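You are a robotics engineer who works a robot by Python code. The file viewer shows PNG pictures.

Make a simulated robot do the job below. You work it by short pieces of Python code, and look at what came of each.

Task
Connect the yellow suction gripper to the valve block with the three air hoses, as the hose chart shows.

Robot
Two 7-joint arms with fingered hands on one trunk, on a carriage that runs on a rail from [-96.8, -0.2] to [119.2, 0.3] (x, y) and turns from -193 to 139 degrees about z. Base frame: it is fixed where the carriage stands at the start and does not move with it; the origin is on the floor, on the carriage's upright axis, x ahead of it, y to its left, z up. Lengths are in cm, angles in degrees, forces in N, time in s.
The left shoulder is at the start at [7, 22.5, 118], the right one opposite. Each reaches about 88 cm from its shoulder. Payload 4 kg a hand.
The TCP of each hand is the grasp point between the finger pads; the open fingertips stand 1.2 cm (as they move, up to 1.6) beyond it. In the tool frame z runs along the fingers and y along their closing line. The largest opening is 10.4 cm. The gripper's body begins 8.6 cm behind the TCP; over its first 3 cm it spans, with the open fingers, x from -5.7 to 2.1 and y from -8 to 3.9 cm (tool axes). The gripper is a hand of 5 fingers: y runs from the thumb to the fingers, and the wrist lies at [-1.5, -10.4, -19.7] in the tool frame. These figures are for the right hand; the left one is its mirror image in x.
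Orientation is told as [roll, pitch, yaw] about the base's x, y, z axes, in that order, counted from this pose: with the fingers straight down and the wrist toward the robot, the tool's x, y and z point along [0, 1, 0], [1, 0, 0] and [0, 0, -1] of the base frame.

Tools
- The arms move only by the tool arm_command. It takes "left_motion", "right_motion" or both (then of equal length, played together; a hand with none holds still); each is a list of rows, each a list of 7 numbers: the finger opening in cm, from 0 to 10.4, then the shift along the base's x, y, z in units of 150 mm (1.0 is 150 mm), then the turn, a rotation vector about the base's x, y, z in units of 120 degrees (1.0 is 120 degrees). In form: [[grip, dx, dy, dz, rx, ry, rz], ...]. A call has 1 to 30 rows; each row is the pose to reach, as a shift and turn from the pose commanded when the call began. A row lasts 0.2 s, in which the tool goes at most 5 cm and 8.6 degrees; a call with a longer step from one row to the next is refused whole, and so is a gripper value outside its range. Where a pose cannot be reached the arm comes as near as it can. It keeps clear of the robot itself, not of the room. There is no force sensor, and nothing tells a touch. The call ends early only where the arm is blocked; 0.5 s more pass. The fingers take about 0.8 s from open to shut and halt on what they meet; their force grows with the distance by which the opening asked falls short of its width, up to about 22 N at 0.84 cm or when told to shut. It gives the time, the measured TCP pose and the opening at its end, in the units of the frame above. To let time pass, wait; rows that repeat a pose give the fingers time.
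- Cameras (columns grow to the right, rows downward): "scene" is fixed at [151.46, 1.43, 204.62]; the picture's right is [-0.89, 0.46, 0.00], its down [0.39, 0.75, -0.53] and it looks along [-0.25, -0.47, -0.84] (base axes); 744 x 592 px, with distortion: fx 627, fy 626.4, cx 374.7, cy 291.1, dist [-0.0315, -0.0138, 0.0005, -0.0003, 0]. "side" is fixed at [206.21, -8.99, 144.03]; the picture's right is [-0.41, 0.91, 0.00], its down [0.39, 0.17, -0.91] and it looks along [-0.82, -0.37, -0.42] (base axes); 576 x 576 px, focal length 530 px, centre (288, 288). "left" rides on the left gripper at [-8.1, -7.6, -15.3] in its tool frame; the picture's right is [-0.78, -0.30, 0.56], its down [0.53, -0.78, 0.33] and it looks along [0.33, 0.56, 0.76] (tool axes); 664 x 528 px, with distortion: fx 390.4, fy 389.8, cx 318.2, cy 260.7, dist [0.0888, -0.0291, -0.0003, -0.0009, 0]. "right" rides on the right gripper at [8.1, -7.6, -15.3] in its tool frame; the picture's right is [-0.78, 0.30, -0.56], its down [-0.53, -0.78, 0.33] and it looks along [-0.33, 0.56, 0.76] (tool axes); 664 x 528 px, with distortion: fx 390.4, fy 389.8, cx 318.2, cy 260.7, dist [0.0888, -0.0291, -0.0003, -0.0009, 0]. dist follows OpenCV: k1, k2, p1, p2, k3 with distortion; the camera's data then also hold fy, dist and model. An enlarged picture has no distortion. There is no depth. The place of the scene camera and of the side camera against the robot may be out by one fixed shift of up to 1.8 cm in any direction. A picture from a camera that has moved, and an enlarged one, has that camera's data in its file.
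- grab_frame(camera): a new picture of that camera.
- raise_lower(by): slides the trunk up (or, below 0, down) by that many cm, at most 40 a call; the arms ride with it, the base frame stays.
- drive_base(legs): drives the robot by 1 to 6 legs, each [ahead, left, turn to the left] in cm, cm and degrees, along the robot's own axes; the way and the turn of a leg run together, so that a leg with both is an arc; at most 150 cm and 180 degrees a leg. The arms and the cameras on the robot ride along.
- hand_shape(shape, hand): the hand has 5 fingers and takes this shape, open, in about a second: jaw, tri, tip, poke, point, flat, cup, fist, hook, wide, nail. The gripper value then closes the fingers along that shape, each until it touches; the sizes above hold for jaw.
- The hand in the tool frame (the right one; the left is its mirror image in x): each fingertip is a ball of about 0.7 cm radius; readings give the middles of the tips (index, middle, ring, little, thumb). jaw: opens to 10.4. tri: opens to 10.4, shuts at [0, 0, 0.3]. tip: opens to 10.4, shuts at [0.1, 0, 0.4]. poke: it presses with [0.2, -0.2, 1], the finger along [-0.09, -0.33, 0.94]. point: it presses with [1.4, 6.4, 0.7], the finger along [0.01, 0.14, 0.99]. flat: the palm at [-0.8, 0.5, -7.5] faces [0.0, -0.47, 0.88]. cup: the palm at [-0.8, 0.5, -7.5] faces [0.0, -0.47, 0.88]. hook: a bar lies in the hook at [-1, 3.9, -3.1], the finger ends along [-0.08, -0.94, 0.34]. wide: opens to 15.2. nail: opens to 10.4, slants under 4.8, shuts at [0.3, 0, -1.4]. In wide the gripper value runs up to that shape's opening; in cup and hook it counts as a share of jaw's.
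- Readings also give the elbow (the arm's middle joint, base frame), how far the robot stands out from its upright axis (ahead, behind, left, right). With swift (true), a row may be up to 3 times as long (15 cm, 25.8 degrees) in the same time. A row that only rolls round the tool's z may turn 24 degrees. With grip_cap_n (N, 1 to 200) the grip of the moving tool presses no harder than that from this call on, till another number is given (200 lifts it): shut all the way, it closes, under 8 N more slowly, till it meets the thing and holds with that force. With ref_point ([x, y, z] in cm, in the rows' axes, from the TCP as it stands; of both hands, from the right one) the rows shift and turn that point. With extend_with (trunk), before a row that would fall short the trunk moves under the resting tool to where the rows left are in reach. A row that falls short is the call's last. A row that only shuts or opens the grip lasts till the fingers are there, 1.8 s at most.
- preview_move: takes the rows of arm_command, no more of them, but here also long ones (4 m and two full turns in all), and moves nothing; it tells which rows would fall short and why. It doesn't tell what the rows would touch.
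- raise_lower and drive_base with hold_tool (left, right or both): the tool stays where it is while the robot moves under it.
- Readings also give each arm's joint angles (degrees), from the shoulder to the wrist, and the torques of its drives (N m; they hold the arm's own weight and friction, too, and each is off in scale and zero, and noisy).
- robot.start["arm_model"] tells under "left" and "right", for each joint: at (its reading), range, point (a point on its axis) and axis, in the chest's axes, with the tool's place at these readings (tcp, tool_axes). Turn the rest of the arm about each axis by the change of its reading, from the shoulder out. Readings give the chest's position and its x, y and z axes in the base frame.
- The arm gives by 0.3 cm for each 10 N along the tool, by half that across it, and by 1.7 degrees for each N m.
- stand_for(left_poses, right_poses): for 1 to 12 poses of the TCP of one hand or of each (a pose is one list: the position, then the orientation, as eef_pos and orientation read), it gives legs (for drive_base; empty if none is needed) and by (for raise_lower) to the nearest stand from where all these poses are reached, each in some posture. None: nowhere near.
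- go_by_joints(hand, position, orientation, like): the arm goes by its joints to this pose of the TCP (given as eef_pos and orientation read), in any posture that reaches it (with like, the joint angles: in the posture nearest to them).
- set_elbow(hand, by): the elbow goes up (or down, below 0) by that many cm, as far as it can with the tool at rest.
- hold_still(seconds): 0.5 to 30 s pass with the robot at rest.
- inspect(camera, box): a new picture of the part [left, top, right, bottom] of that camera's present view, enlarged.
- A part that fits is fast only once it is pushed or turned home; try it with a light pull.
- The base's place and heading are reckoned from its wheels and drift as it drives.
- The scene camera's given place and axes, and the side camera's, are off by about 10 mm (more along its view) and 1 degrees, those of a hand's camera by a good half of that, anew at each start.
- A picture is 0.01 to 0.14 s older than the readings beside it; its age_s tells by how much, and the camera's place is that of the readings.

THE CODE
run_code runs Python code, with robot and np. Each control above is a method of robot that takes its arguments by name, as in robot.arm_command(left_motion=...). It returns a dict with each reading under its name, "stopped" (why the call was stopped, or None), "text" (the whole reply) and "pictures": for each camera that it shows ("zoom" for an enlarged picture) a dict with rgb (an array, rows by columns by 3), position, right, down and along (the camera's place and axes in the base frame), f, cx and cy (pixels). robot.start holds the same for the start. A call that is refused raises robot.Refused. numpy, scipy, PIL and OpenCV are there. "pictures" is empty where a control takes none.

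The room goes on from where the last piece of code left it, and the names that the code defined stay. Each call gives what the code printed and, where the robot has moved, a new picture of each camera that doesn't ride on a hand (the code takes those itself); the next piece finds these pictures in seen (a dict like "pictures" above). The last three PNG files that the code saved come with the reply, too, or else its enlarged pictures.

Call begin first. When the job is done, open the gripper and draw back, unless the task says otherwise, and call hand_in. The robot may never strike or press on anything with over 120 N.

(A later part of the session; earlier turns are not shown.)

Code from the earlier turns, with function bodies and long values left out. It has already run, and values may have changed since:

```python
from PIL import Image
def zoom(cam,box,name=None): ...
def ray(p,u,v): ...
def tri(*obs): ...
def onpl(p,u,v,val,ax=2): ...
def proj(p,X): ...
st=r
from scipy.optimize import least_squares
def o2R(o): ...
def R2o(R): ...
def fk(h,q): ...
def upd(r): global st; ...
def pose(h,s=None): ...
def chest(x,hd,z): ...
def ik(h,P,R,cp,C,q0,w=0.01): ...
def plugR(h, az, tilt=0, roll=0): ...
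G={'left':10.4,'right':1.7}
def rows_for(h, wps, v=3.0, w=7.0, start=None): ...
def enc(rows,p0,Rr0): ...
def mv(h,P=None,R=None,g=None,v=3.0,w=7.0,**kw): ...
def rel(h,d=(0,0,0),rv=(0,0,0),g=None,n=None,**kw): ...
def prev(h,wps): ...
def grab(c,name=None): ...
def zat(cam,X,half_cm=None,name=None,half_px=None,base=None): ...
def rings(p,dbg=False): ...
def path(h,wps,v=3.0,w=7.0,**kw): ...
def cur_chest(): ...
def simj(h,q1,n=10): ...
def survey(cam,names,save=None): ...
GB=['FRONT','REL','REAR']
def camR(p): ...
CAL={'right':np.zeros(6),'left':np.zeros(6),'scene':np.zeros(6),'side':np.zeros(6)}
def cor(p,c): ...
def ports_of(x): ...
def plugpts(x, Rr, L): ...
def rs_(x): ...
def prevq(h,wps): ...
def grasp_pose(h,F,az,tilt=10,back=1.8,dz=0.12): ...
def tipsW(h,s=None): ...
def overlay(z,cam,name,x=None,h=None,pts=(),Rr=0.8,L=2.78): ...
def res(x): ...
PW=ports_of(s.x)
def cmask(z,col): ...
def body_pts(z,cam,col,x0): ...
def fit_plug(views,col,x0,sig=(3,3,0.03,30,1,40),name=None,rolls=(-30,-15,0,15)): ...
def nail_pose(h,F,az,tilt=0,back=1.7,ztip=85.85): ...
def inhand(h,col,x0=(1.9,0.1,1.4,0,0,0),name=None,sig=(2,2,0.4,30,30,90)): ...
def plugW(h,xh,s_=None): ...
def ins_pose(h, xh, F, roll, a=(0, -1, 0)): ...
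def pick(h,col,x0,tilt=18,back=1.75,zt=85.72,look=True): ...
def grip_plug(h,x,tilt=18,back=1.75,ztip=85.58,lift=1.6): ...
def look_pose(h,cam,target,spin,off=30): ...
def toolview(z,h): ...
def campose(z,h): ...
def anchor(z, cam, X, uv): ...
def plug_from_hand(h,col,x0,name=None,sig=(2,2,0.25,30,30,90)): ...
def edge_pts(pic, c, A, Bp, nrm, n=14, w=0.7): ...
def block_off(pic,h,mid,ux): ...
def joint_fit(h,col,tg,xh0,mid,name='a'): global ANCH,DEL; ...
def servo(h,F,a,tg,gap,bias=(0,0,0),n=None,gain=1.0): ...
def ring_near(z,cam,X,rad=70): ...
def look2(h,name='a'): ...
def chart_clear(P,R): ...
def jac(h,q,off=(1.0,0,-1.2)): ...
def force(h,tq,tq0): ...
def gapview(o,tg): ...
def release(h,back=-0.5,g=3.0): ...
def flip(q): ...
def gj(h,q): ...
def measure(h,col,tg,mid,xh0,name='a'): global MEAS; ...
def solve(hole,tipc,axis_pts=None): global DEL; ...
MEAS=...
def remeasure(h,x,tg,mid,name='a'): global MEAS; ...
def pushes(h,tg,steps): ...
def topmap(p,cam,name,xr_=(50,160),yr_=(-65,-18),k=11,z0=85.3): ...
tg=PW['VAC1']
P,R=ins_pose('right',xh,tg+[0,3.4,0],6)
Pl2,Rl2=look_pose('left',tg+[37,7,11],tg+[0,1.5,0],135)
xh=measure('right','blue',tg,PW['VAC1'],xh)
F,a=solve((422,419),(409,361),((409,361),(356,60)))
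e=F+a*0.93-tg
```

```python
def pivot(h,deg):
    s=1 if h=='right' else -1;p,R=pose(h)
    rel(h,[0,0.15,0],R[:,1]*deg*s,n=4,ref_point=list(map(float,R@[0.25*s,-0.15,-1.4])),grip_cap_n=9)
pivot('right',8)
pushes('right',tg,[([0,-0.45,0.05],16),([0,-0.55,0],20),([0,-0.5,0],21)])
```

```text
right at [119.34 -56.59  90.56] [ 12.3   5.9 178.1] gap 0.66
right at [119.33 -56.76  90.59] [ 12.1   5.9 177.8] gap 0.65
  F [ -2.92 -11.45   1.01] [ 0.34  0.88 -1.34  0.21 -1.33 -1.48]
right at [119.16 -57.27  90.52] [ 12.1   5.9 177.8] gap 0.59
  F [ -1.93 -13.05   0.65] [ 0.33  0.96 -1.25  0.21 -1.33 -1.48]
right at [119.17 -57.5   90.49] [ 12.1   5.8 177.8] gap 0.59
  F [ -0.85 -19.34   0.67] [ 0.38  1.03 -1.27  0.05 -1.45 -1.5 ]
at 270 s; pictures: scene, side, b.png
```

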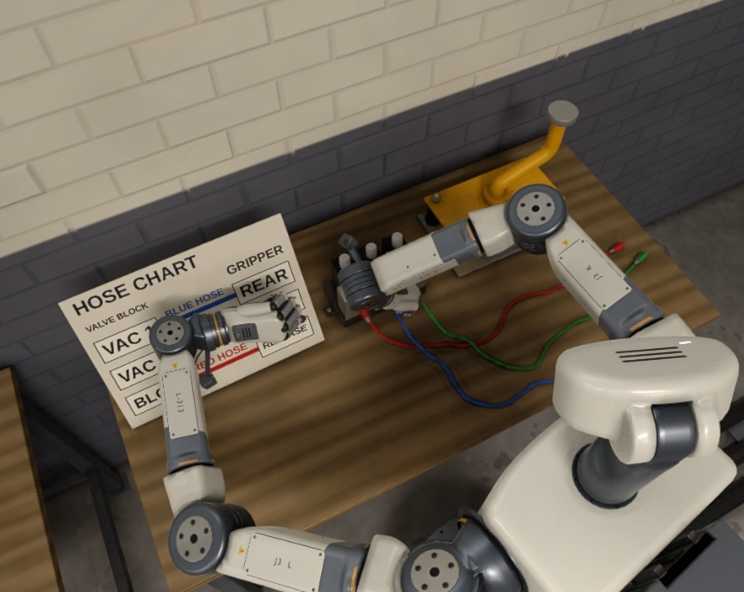

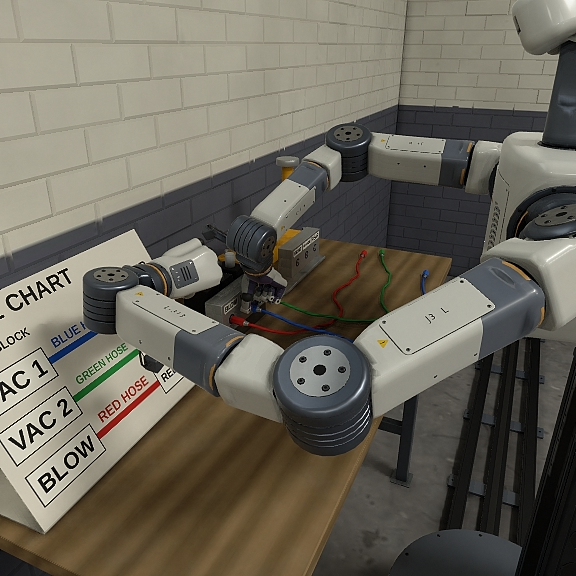

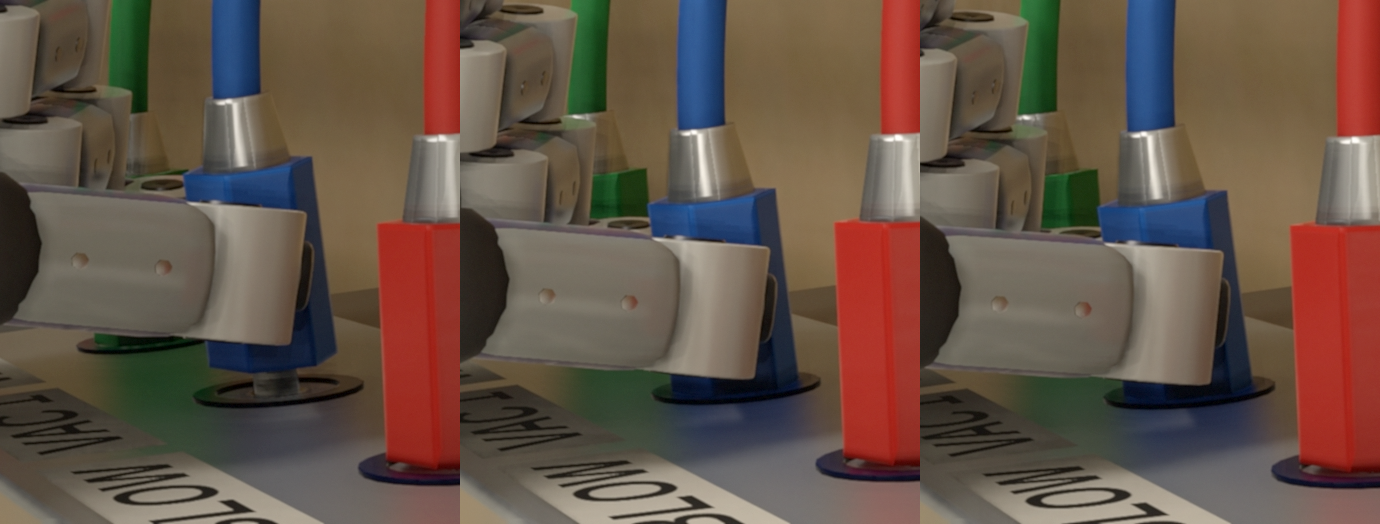

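```python
pushes('right',tg,[([0,0.95,0],20),([0,0.25,0],20)])
release('right',back=-0.25,g=2.3)
zat('left',tg+[1,1.5,-0.8],5,'a');
```

```text
right at [119.37 -57.46  90.54] [ 12.3   6.  177.6] gap 0.57
  F [-1.77 -2.29  2.8 ] [ 0.52  0.88 -1.3   0.18 -1.37 -1.51]
right at [119.2  -57.27  90.48] [ 12.2   5.9 177.7] gap 0.57
  F [-1.79  1.55  3.34] [ 0.51  0.88 -1.26  0.18 -1.37 -1.51]
right at [119.2  -57.27  90.47] [ 12.2   6.  177.8] gap 0.57
right at [119.12 -57.53  90.58] [ 12.3   6.  177.6] gap 2.35
right at [118.87 -56.21  93.4 ] [ 12.3   6.  177.6] gap 2.34
right at [118.94 -53.23  97.5 ] [ 12.3   6.  177.6] gap 2.34
at 276 s; pictures: scene, side, b.png, a.png
```

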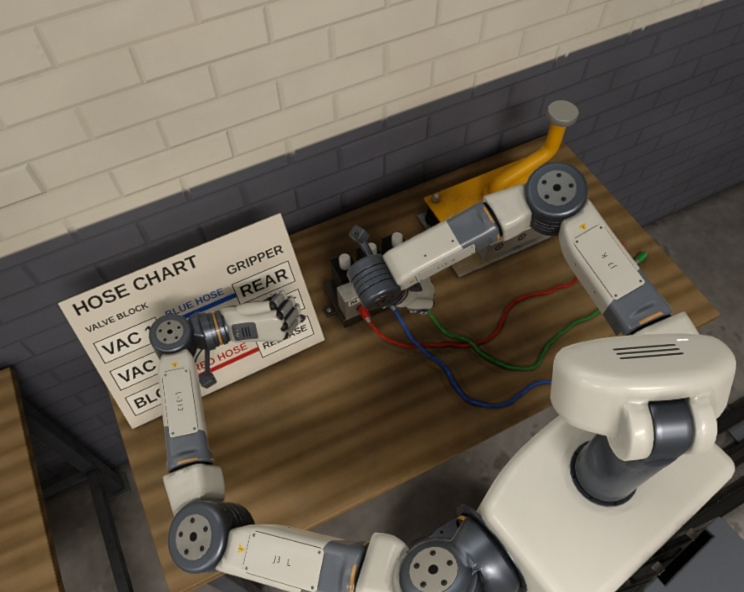

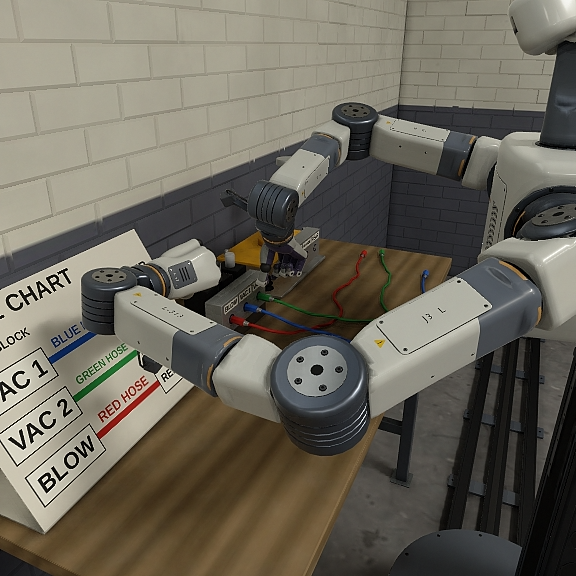

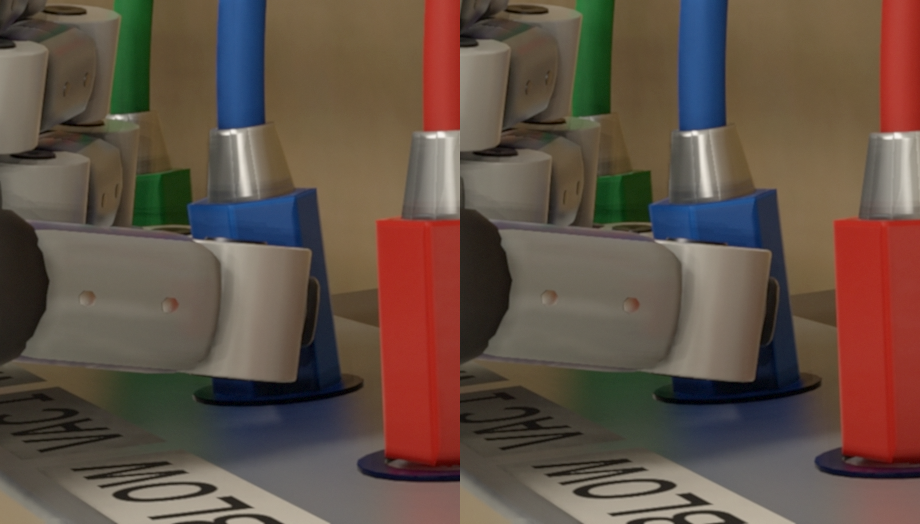

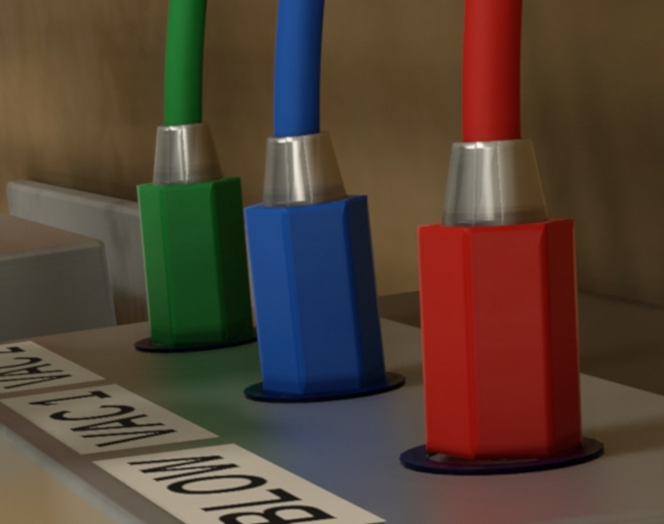

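```python
tg=PW['BLOW']
Pl2,Rl2=look_pose('left',tg+[38,6,7],tg+[0,1.5,0],135);print(Pl2,chart_clear(Pl2,Rl2))
mv('left',Pl2,Rl2,v=3)
R=plugR('right',-90,14,8);P=tg+[0,1.75,-0.03]-R@np.array([0.25,-0.04,-1.4]);print(P)
path('right',[(P-R[:,2]*5+[0,0.5,0],R,2.4),(P-R[:,2]*2.5,R,None)],v=2)
zr,zl=look2('right','a');grab('right','b');
```

```text
[146.04 -56.42 105.11] (array([13. ,  7.2, 21.1, 15.2, 13.9,  8.1, 21.9, 16.1, 12.4, 11.6]), np.float64(98.40621435609324))
left at [145.9  -56.27 105.3 ] [ 77.4 -19.1 121.9] err 0.28 0.5 gap 9.59 q [ 64.  38. -57.  50. -24. 100.  22.] elb [165. -24. 109.]
[125.44 -56.88  89.97]
right at [124.96 -56.3   92.38] [ 13.6   7.8 179.9] err 0.15 0.4 gap 2.34 q [  94.    3. -110.   77.  -96.  100.   -2.] elb [103. -44. 122.]
cam tcp [124.92 -56.24  92.25] tq [13.24, 0.08, 5.98, -0.7, -0.32, 0.43, -0.02] tips [ 0.2   1.84 -1.41  0.18 -1.92 -1.45]
at 279 s; pictures: scene, side, a.png, b.png
```

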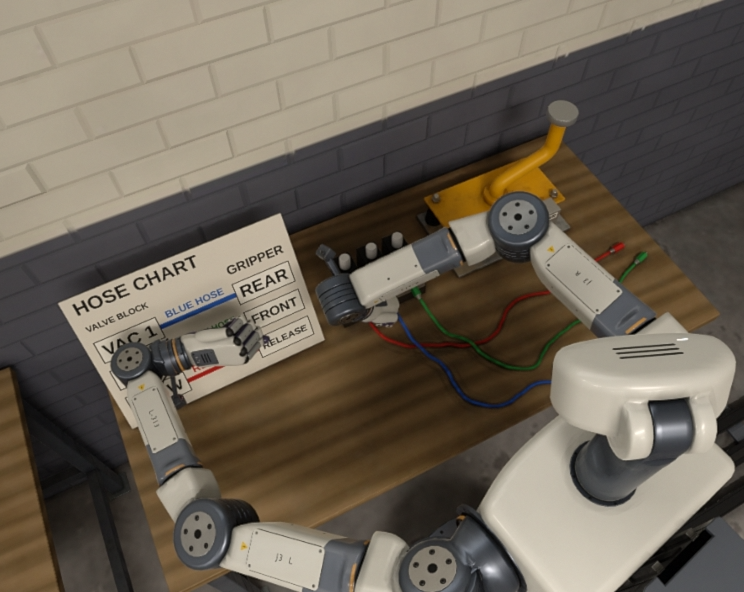

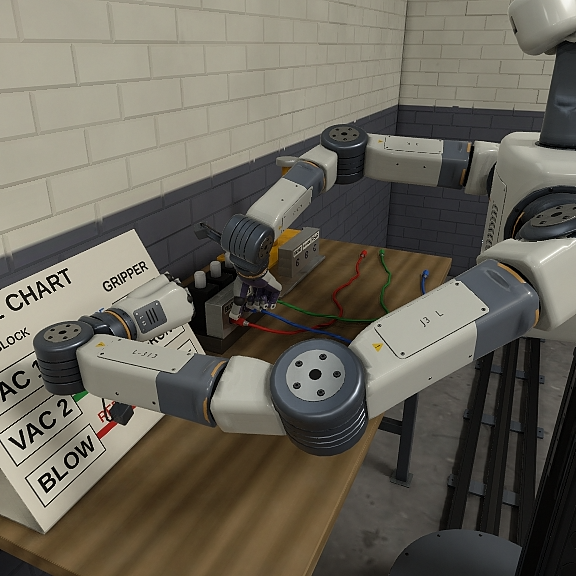

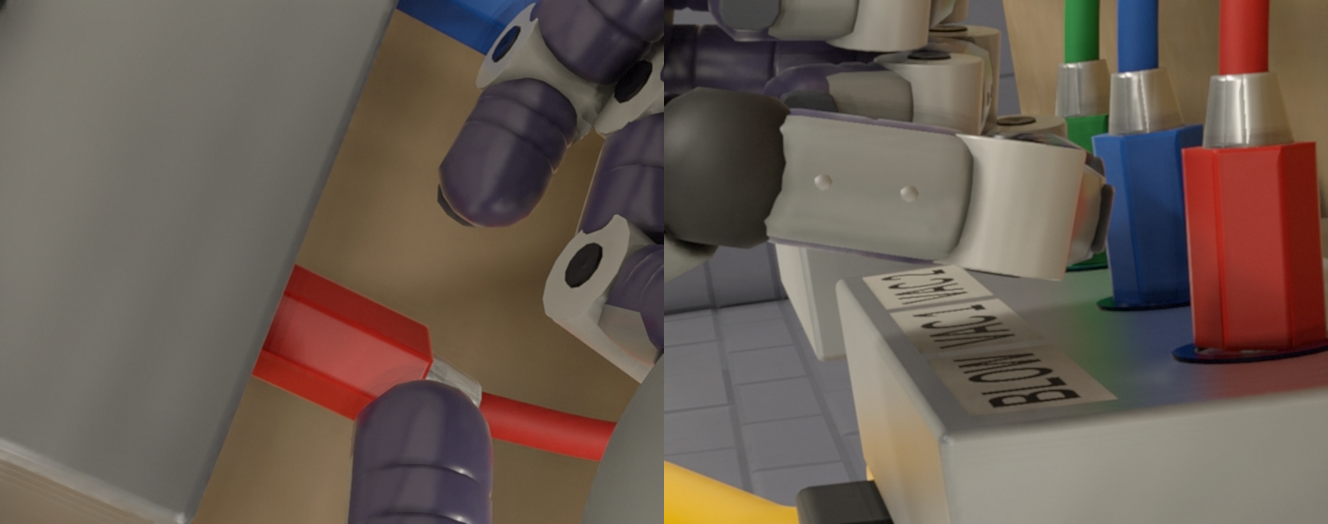

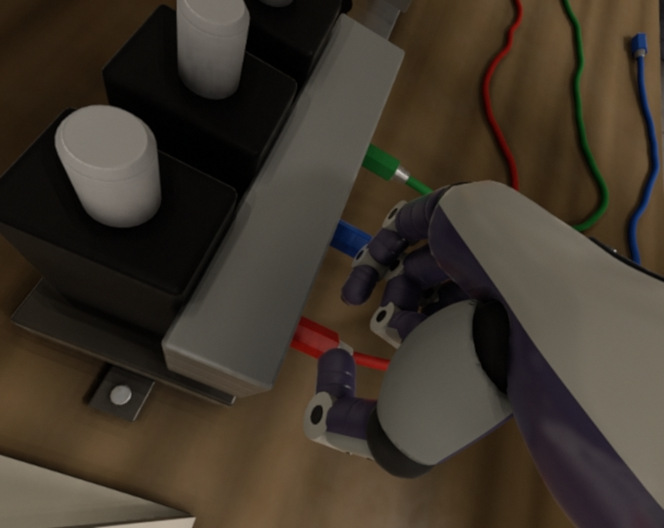

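```python
mv('right',P+[-0.1,0,0.25],R,v=0.8)
tq0=np.array(st['right_joint torques'])
rel('right',g=0,n=1,grip_cap_n=6);rel('right',g=0,n=2,grip_cap_n=12)
print(force('right',st['right_joint torques'],tq0)[0])
zr,zl=look2('right','a')
pushes('right',tg,[([0,-0.4,0.05],16),([0,-0.5,0],20),([0,-0.45,0],21)])
```

```text
right at [125.39 -56.98  90.27] [ 14.4   8.  180. ] err 0.13 0.4 gap 2.34 q [  92.    1. -112.   74.  -98.   98.   -2.] elb [103. -44. 121.]
right at [125.34 -56.93  90.22] [ 14.4   8.1 180. ] gap 0.98
right at [125.32 -56.92  90.23] [  14.5    8.  -179.9] gap 0.84
[ 0.93  0.07 -1.41]
cam tcp [125.27 -56.77  90.19] tq [12.99, -0.32, 5.86, -0.6, -0.12, 0.12, -0.07] tips [ 0.3   1.09 -1.35  0.3  -1.28 -1.57]
right at [125.41 -57.05  90.34] [  14.4    8.  -179.9] gap 0.78
  F [ 0.59 -2.62 -0.7 ] [ 0.42  1.07 -1.31  0.14 -1.32 -1.58]
right at [125.42 -57.06  90.33] [  14.3    8.  -179.8] gap 0.79
  F [  0.49 -11.23  -1.65] [ 0.42  1.07 -1.31  0.14 -1.32 -1.58]
right at [125.48 -57.43  90.39] [  14.3    8.  -179.8] gap 0.78
  F [  1.09 -18.05  -2.93] [ 0.42  1.07 -1.31  0.14 -1.32 -1.58]
at 284 s; pictures: scene, side, a.png, b.png
```

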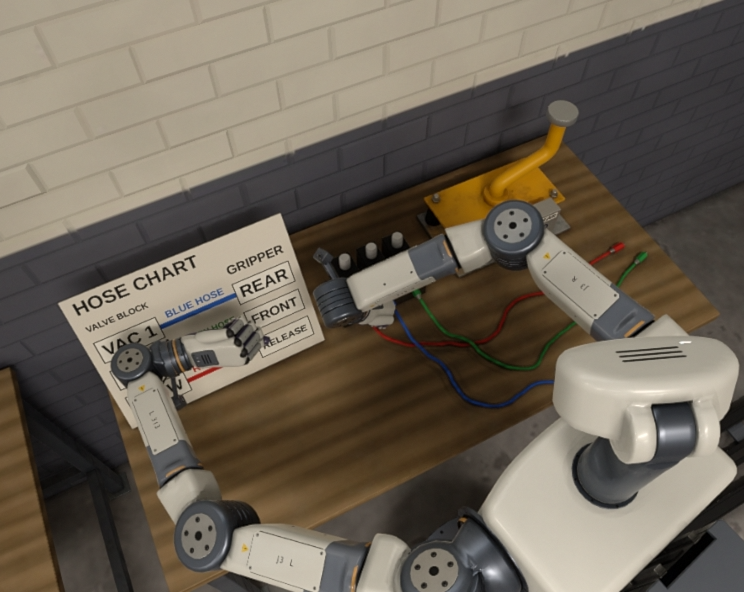

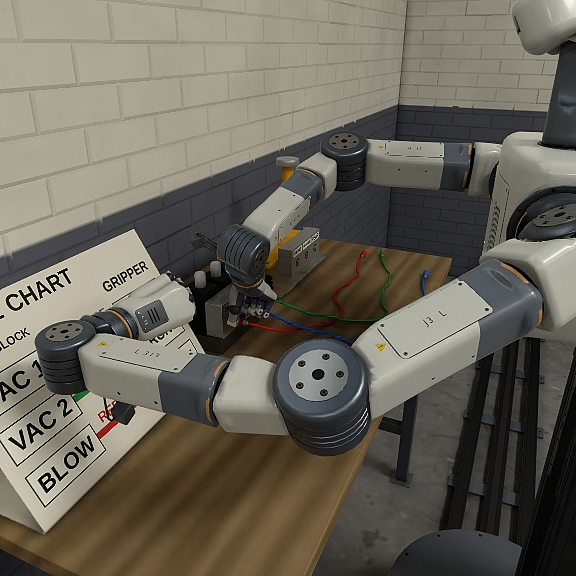

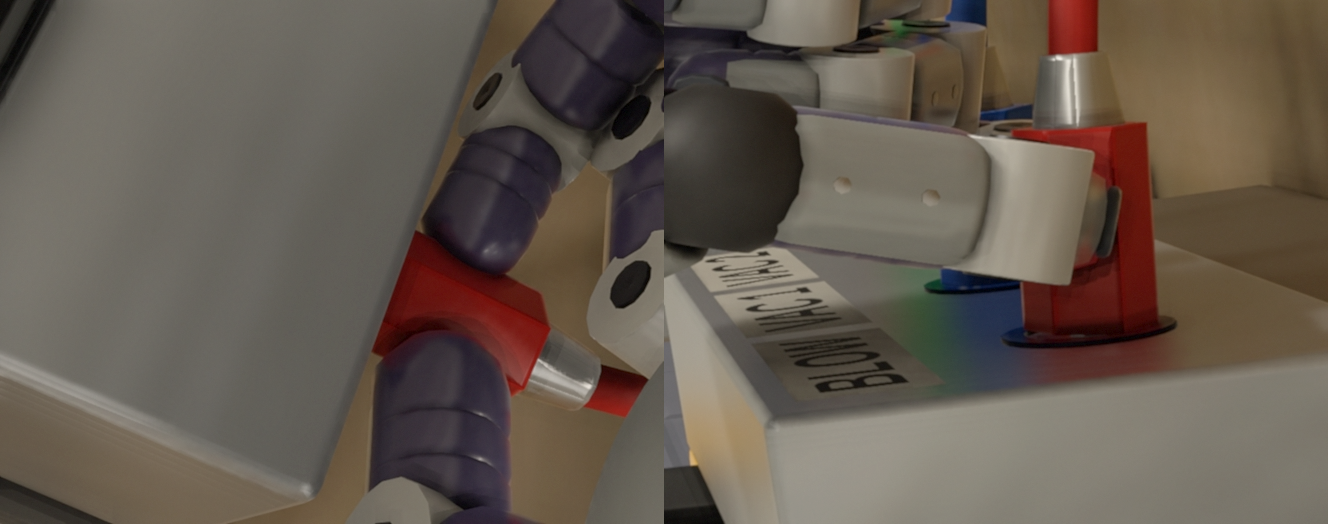

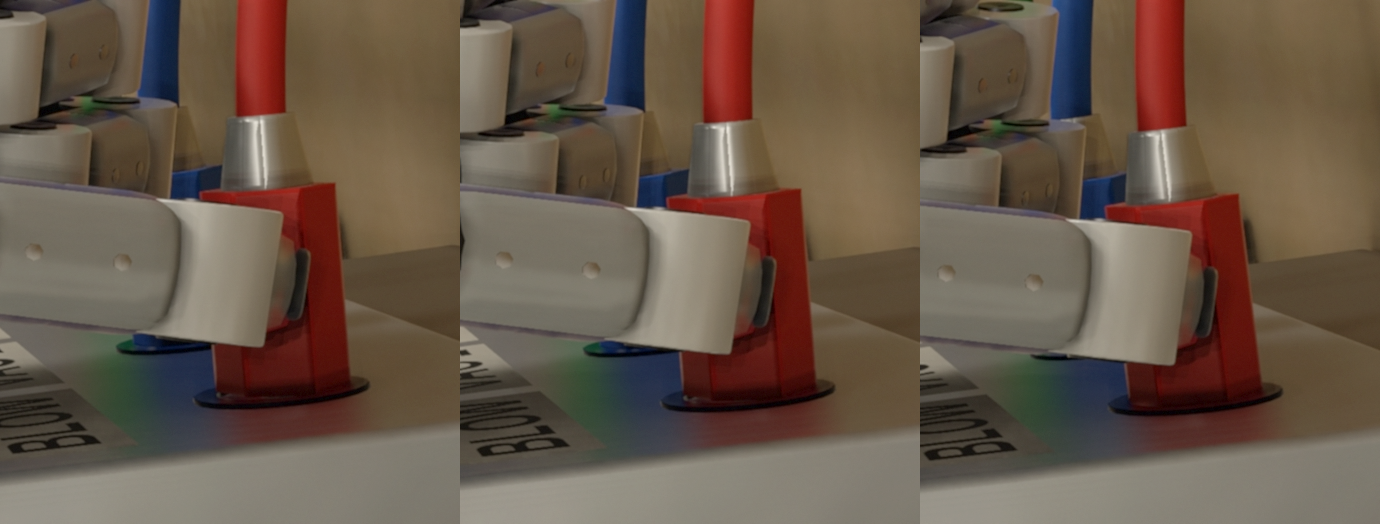

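```python
pushes('right',tg,[([0,-0.25,0.06],22),([0,1.05,0],20)])
release('right',back=0,g=2.4)
zat('left',tg+[-3,1.5,0],4,'a');
```

```text
right at [125.55 -57.45  90.44] [  14.2    8.  -179.8] gap 0.76
  F [  0.32 -20.19  -1.77] [ 0.2   1.13 -1.34 -0.01 -1.32 -1.62]
right at [125.29 -57.39  90.46] [  14.5    8.  -179.8] gap 0.74
  F [ 0.01 -0.55 -1.19] [ 0.4   1.   -1.28  0.07 -1.29 -1.56]
right at [125.29 -57.38  90.46] [  14.4    8.  -179.8] gap 0.74
right at [125.25 -57.38  90.27] [  14.4    8.  -179.9] gap 2.49
right at [124.92 -56.29  93.21] [  14.4    8.  -179.9] gap 2.48
right at [125.03 -53.35  97.24] [ 14.5   8.  180. ] gap 2.48
at 290 s; pictures: scene, side, b.png, a.png
```

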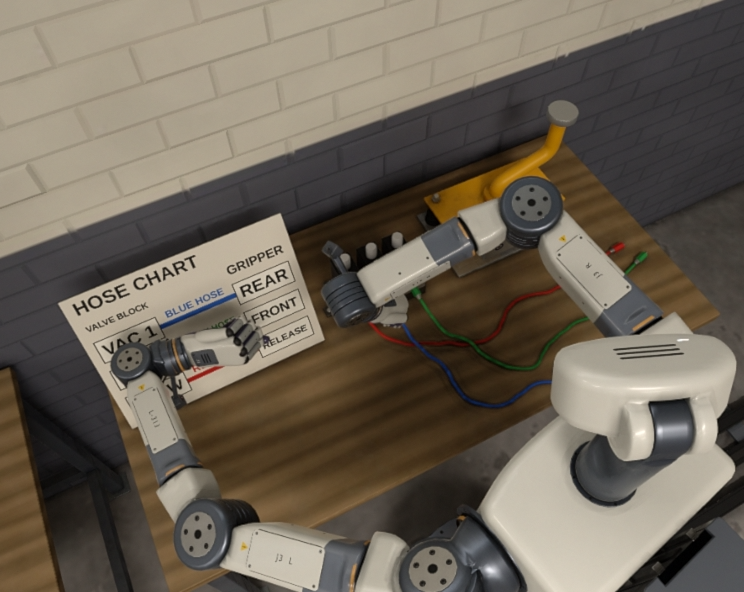

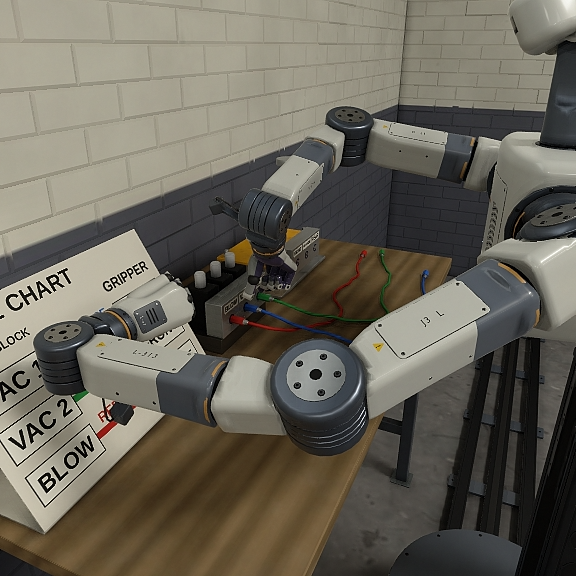

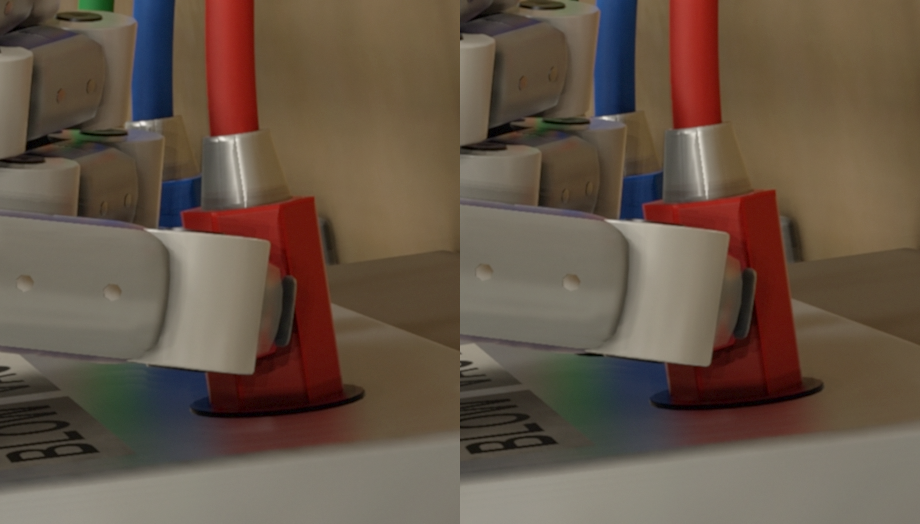

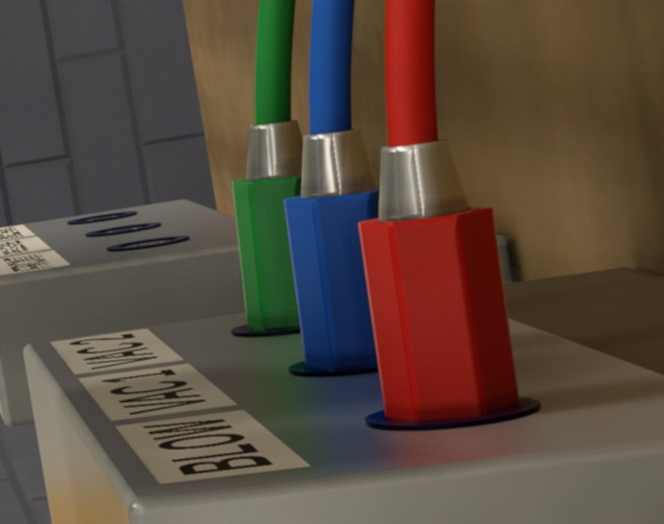

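```python
mv('right',[120,-47,106],None,v=3)
mv('left',[152,-48,112],None,v=3)
upd(robot.raise_lower(by=10))
cp,C=cur_chest();print(cp)
qR=[68,58,-50,70,-18,95,32];qL=[105,30,-100,120,-100,95,-25]
simj('right',qR,6);simj('left',qL,6)
```

```text
right at [120.2  -46.83 105.96] [ 14.4   8.  180. ] err 0.27 0.1 gap 2.48 q [ 115.   12. -107.  105.  -77.  105.   12.] elb [ 97. -42. 134.]
left at [151.75 -47.95 111.95] [ 77.3 -19.1 122. ] err 0.26 0.1 gap 9.59 q [ 60.  56. -52.  70. -17.  99.  29.] elb [171. -16. 111.]
[117.71   0.24 130.04]
0.0 tcp [120. -47. 116.] wrist [128. -40. 136.] elb [ 97. -42. 144.]
0.2 tcp [121. -46. 116.] wrist [125. -46. 138.] elb [ 93. -43. 140.]
0.3 tcp [121. -46. 118.] wrist [119. -53. 139.] elb [ 88. -43. 135.]
0.5 tcp [119. -48. 120.] wrist [111. -58. 138.] elb [ 84. -42. 131.]
0.7 tcp [116. -52. 123.] wrist [101. -63. 136.] elb [ 80. -40. 128.]
0.8 tcp [109. -56. 126.] wrist [ 90. -65. 134.] elb [ 76. -37. 125.]
1.0 tcp [100. -59. 129.] wrist [ 79. -64. 132.] elb [ 72. -34. 124.]
0.0 tcp [152. -48. 122.] wrist [174. -48. 124.] elb [171. -16. 121.]
0.2 tcp [145. -47. 119.] wrist [165. -51. 127.] elb [170. -19. 123.]
0.3 tcp [139. -46. 116.] wrist [156. -51. 130.] elb [169. -22. 125.]
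0.5 tcp [136. -45. 114.] wrist [148. -50. 132.] elb [167. -25. 127.]
0.7 tcp [135. -44. 112.] wrist [140. -47. 134.] elb [165. -27. 130.]
0.8 tcp [134. -44. 112.] wrist [135. -42. 134.] elb [163. -28. 134.]
1.0 tcp [133. -45. 112.] wrist [131. -38. 133.] elb [161. -29. 138.]
at 295 s; pictures: scene, side
```

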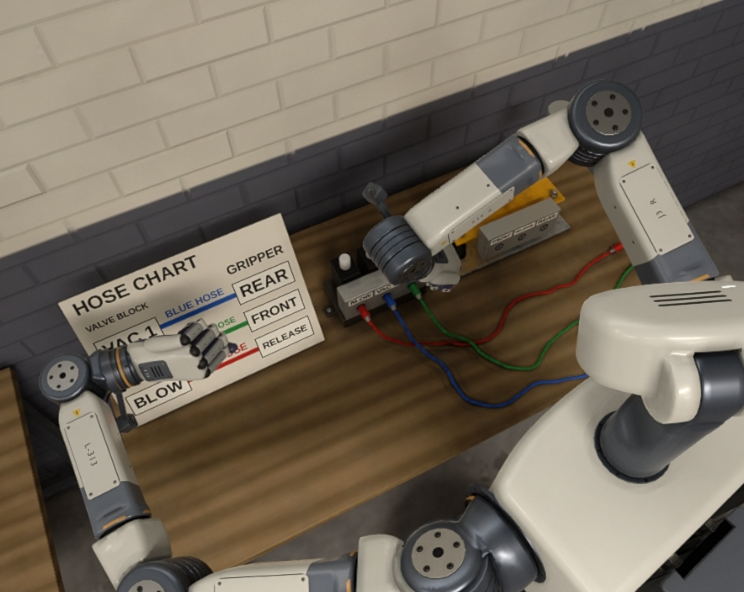

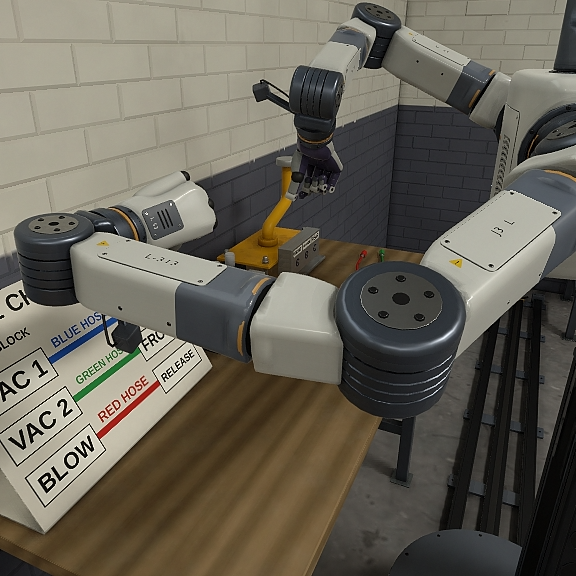

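```python
qR=[68,72,-50,85,-18,95,32]
gj('right',qR)
upd(robot.hand_shape(shape='fist',hand='right'));G['right']=3
gj('left',qL)
hd=st['robot x, y, heading'][2];dx=82-st['robot x, y, heading'][0]
upd(robot.drive_base(legs=[[0,0,-100-hd],[dx*np.cos(np.radians(-100)),-dx*np.sin(np.radians(-100)),0]]))
upd(robot.hand_shape(shape='nail',hand='left'));G['left']=10.4
rel('left',g=2.7,n=4)
print(st['robot x, y, heading'],pose('left')[0],R2o(pose('left')[1]),pose('right')[0]);grab('left','a');
```

```text
[ 96.59 -52.04 130.08] [ 97.  75. -88.  85.  -9.  93.  23.] [66.6, -26.57, 131.25]
[133.35 -44.77 112.35] [ 103.   30.  -98.  120. -102.   97.  -26.] [161.53, -29.36, 137.32]
left at [ 81.41 -47.38 112.15] [-12.4  15.6 -39.6] gap 2.75
[82.16, -0.01, -99.9] [ 81.41 -47.38 112.15] [-12.4  15.6 -39.6] [ 44.29 -41.85 130.22]
at 309 s; pictures: scene, side, a.png
```

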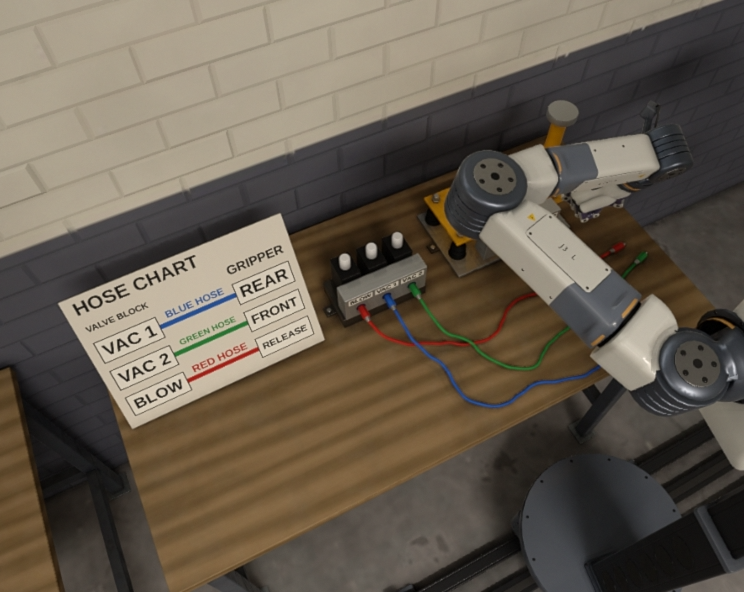

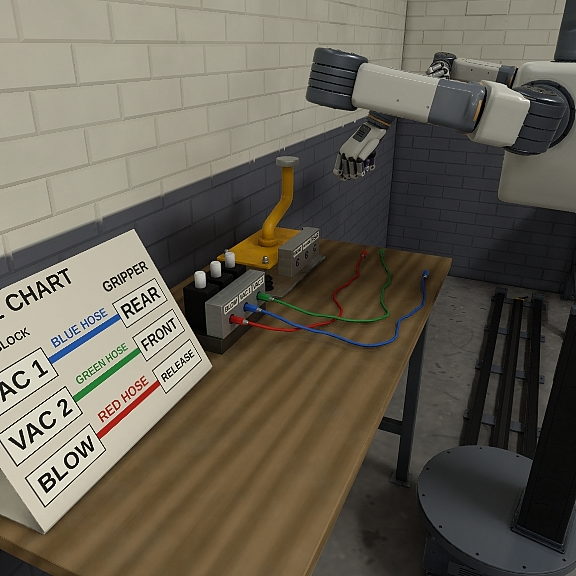

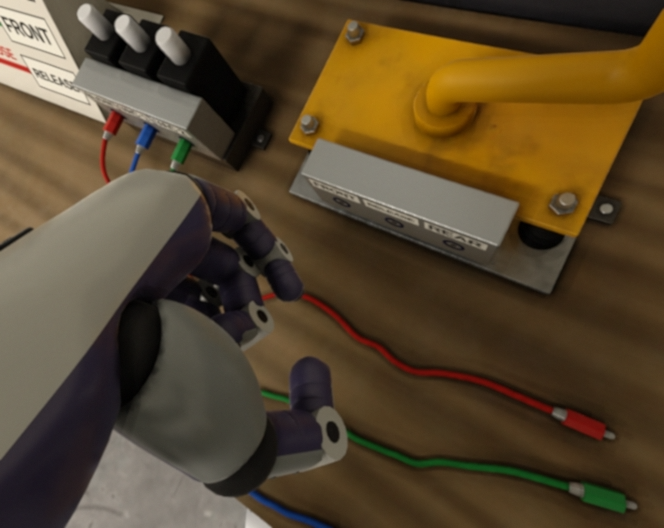

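```python
upd(robot.raise_lower(by=-10))
VL=[]
for i,(P,R) in enumerate([([94,-47,99],plugR('left',180,0,0)),([88,-45,95],plugR('left',-130,25,20)),([80,-44,96],plugR('left',-150,25,-5)),([86,-42,92],plugR('left',-170,20,-20)),([82,-47,96],plugR('left',-170,10,10))]):
    t=prevq('left',[(P,R,None)])
    if 'every' not in t: print(i,t);continue
    if not mv('left',P,R): break
    z=zat('left',PW['REL'],11,'v%d'%(i%3));VL.append(z);print([r[0].round() for r in rings(z)],[proj(z,PW[n]).round() for n in GB])
zt=zat('left',pose('left')[0]+pose('left')[1]@[-0.2,0,-1.4],4.5);overlay(zt,'left','a',h='left')
```

```text
left at [ 94.03 -47.08  98.87] [ -0.1  -0.1 -90. ] err 0.16 0.1 gap 2.75 q [ 106.   57. -112.  139. -129.   80.  -83.] elb [127. -34. 125.]
[array([196., 348.]), array([352., 236.]), array([534., 105.])] [array([189., 366.]), array([337., 258.]), array([507., 134.])]
left at [ 87.86 -45.08  94.86] [-25.2  20.2 -40. ] err 0.21 0.3 gap 2.75 q [  91.   48. -104.  138. -127.   87.  -15.] elb [122. -39. 121.]
[array([558., 331.]), array([366., 242.]), array([193., 161.])] [array([177., 183.]), array([341., 259.]), array([518., 341.])]
left at [ 80.24 -43.81  96.11] [-24.6  -5.2 -59.8] err 0.33 0.5 gap 2.75 q [  96.   22. -114.  136. -139.  102.  -16.] elb [108. -44. 123.]
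[array([528., 245.]), array([338., 243.]), array([171., 241.])] [array([169., 258.]), array([332., 259.]), array([513., 260.])]
3 left hand would fall short: row 2 (row 2: joint 4, 5 at its end (1 is at the shoulder); short by 0.9 cm and 3.0 degrees; the last pose is in reach with the trunk moved by 5.0 cm; with extend_with the 
left at [ 81.78 -47.04  96.19] [-10.6  10.1 -80.5] err 0.29 0.7 gap 2.75 q [ 104.   35. -113.  126. -119.   74.  -59.] elb [116. -41. 127.]
[array([327., 241.]), array([503., 169.])] [array([177., 322.]), array([328., 259.]), array([496., 189.])]
at 318 s; pictures: scene, side, v2.png, v1.png, a.png
```

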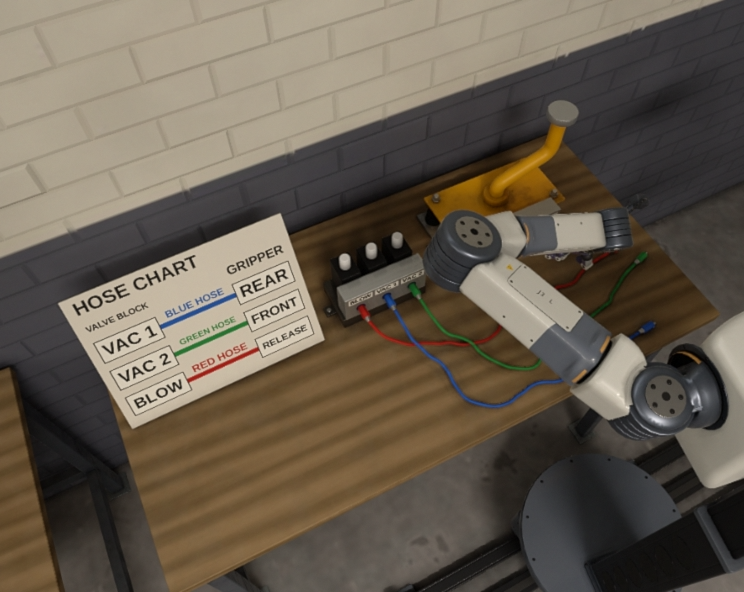

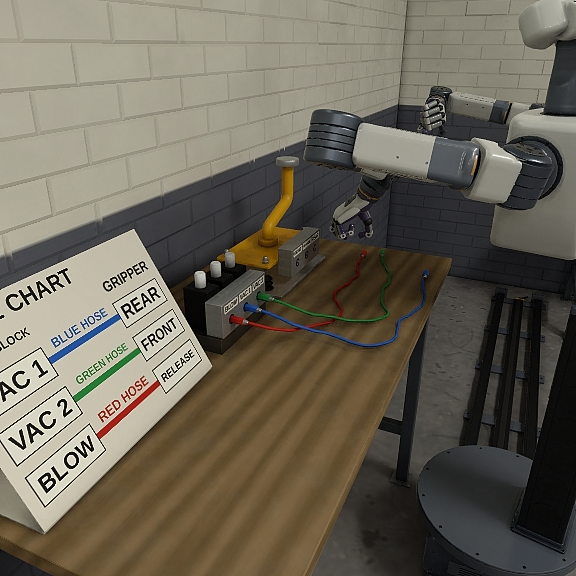

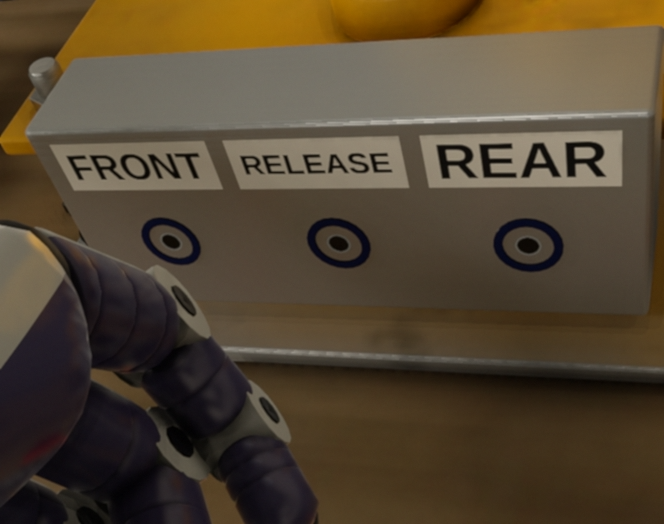

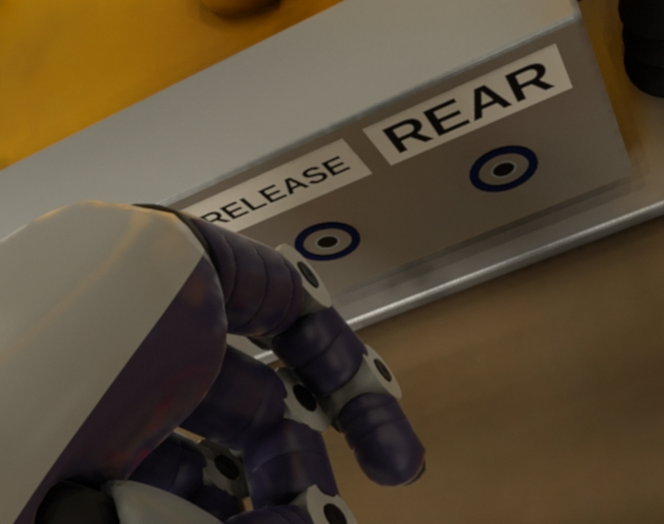

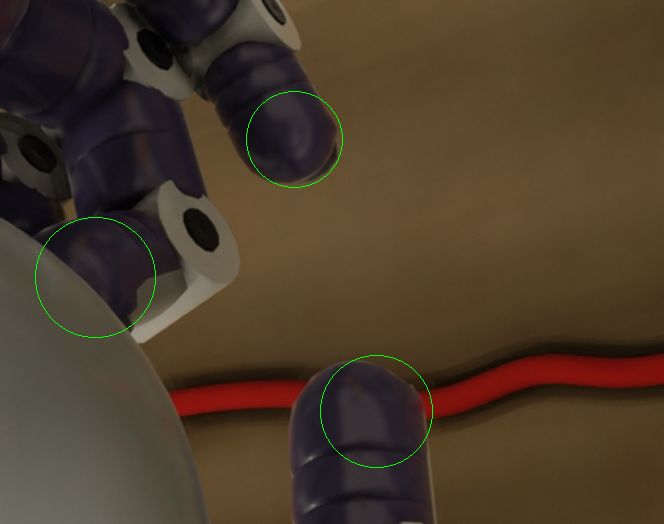

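```python
OL=[]
for vi,z in enumerate(VL):
    for r_ in rings(z): OL.append((vi,min(GB,key=lambda n:np.linalg.norm(proj(z,PW[n])-r_[0])),r_[0]))
print(zt['st']['left_fingertips'])
ztt=toolview(zt,'left');Dl=np.diag([-1,1,-1.])
tipsL=[(Dl@[-0.23,2.05,-1.36],(285,133)),(Dl@[-0.18,-2.12,-1.52],(357,425))]
def gports(x):
    a=np.radians(x[3]);u=np.array([np.cos(a),np.sin(a),0]);return {n:x[:3]+(1-i)*6*u for i,n in enumerate(GB)}
def res(x):
    P=gports(x);c=x[4:10];out=[]
    cams=[cor(cor(z,c),x[10+6*i:16+6*i]) for i,z in enumerate(VL)]
    for vi,k,uv in OL: out+=list(proj(cams[vi],P[k])-uv)
    for X,uv in tipsL: out+=list((proj(cor(ztt,c),X)-uv)/6)
    out+=list(c[:3]/0.4)+list(c[3:]/0.4)+[(x[2]-91.41)/0.1]
    for i in range(len(VL)): out+=list(x[10+6*i:13+6*i]/0.08)+list(x[13+6*i:16+6*i]/0.1)
    return np.array(out)
s=least_squares(res,np.r_[PW['REL'],0,np.zeros(6+6*len(VL))]);print(s.x[:10],s.cost);print(np.sqrt(np.diag(np.linalg.inv(s.jac.T@s.jac)))[:10])
CAL['left']=s.x[4:10];PW0=dict(PW);PW.update(gports(s.x));UX=(PW['FRONT']-PW['REAR'])/12;print(PW['REL'],UX)
mv('left',[64,-44,95],plugR('left',190,15,0))
p=grab('left','a');topmap(p,'left','b',(48,85),(-60,-30),k=20)
```

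```text
[[-0.18, 2.12, -1.27], [0.9, -0.38, -4.79], [2.51, -0.69, -5.54], [3.54, -0.74, -6.21], [-0.27, -2.2, -1.51]]
[ 85.13 -58.81  91.45  -0.17   0.28   0.14   1.18  -0.03  -0.41  -0.3 ] 7.698597284183249
[0.09 0.08 0.09 0.39 0.09 0.12 0.12 0.31 0.24 0.28]
[ 85.13 -58.81  91.45] [ 1. -0.  0.]
left at [ 63.99 -44.07  94.83] [-14.8   0.1 -80. ] err 0.18 0.2 gap 2.75 q [  98.    2. -109.  109. -126.   84.  -40.] elb [ 96. -44. 125.]
at 320 s; pictures: scene, side, a.png, b.png
```

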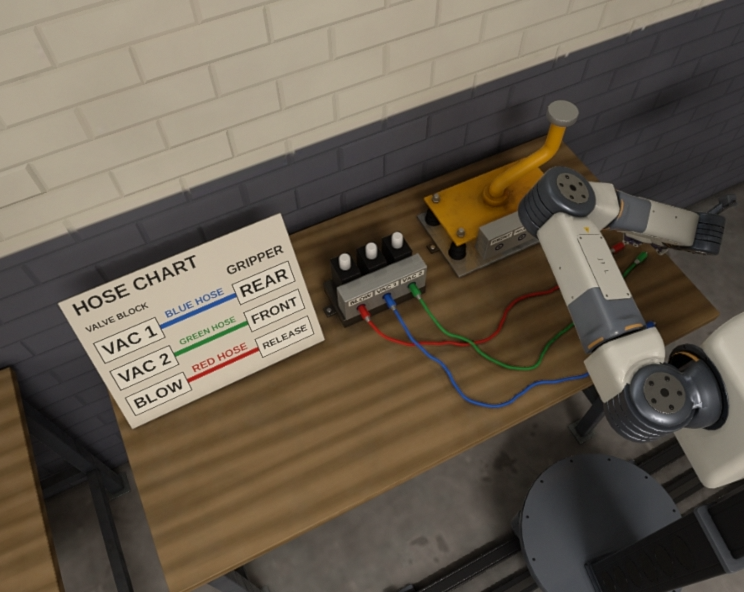

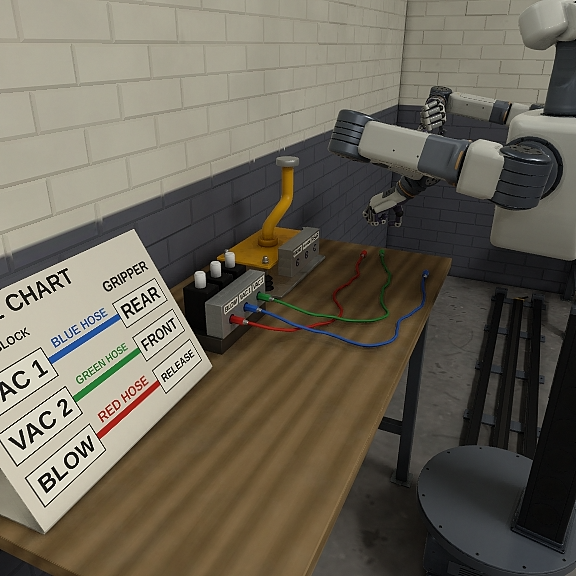

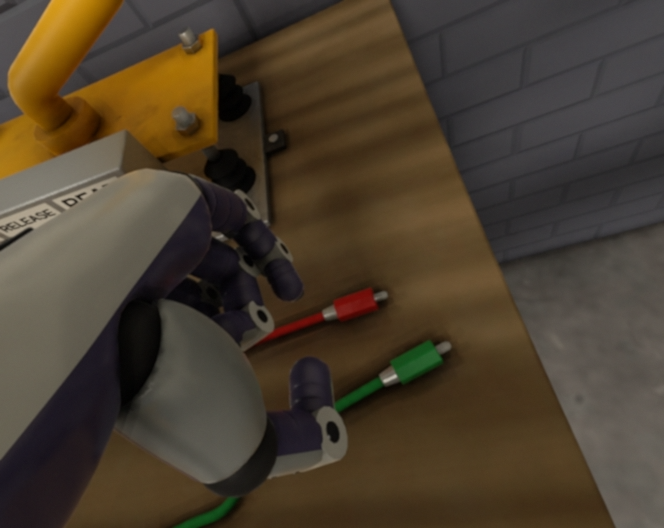

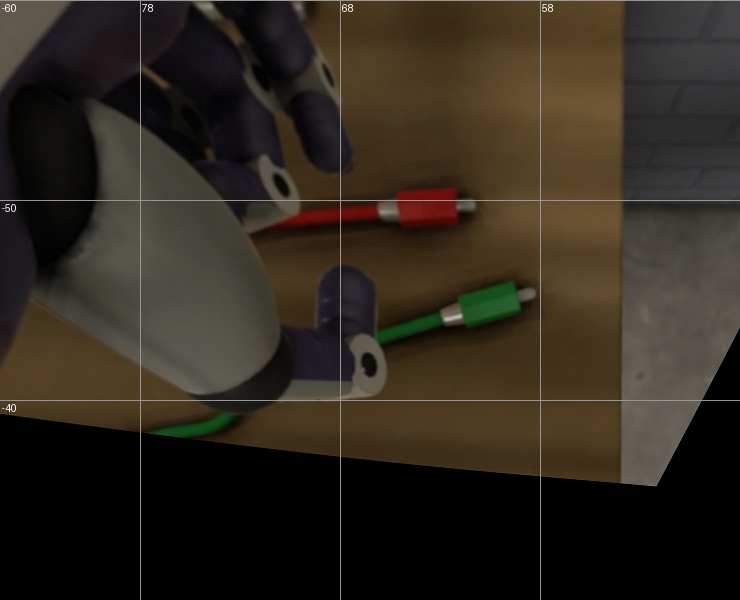

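```python
xg=pick('left','green',[59.1,-45.1,85.72,195,0,-30])
P,R=nail_pose('left',xg[:3],xg[3],18,1.85,85.6)
mv('left',P+[1,0,4],R,g=2.5)
xg=pick('left','green',[*xg[:2],85.72,xg[3],0,-30])
grab('left','b');
```

```text
plug [ 59.16 -44.99  85.72 195.57  -0.09 -33.63] cost 5.1
left at [ 61.91 -44.66  88.24] [-18.1  -0.1 -74.3] err 0.16 0.2 gap 2.48 q [  87.   -2. -111.  101. -136.   86.  -35.] elb [ 95. -44. 117.]
plug [ 59.19 -44.92  85.72 195.58  -0.01 -34.46] cost 2.6
at 321 s; pictures: scene, side, a0.png, b.png
```

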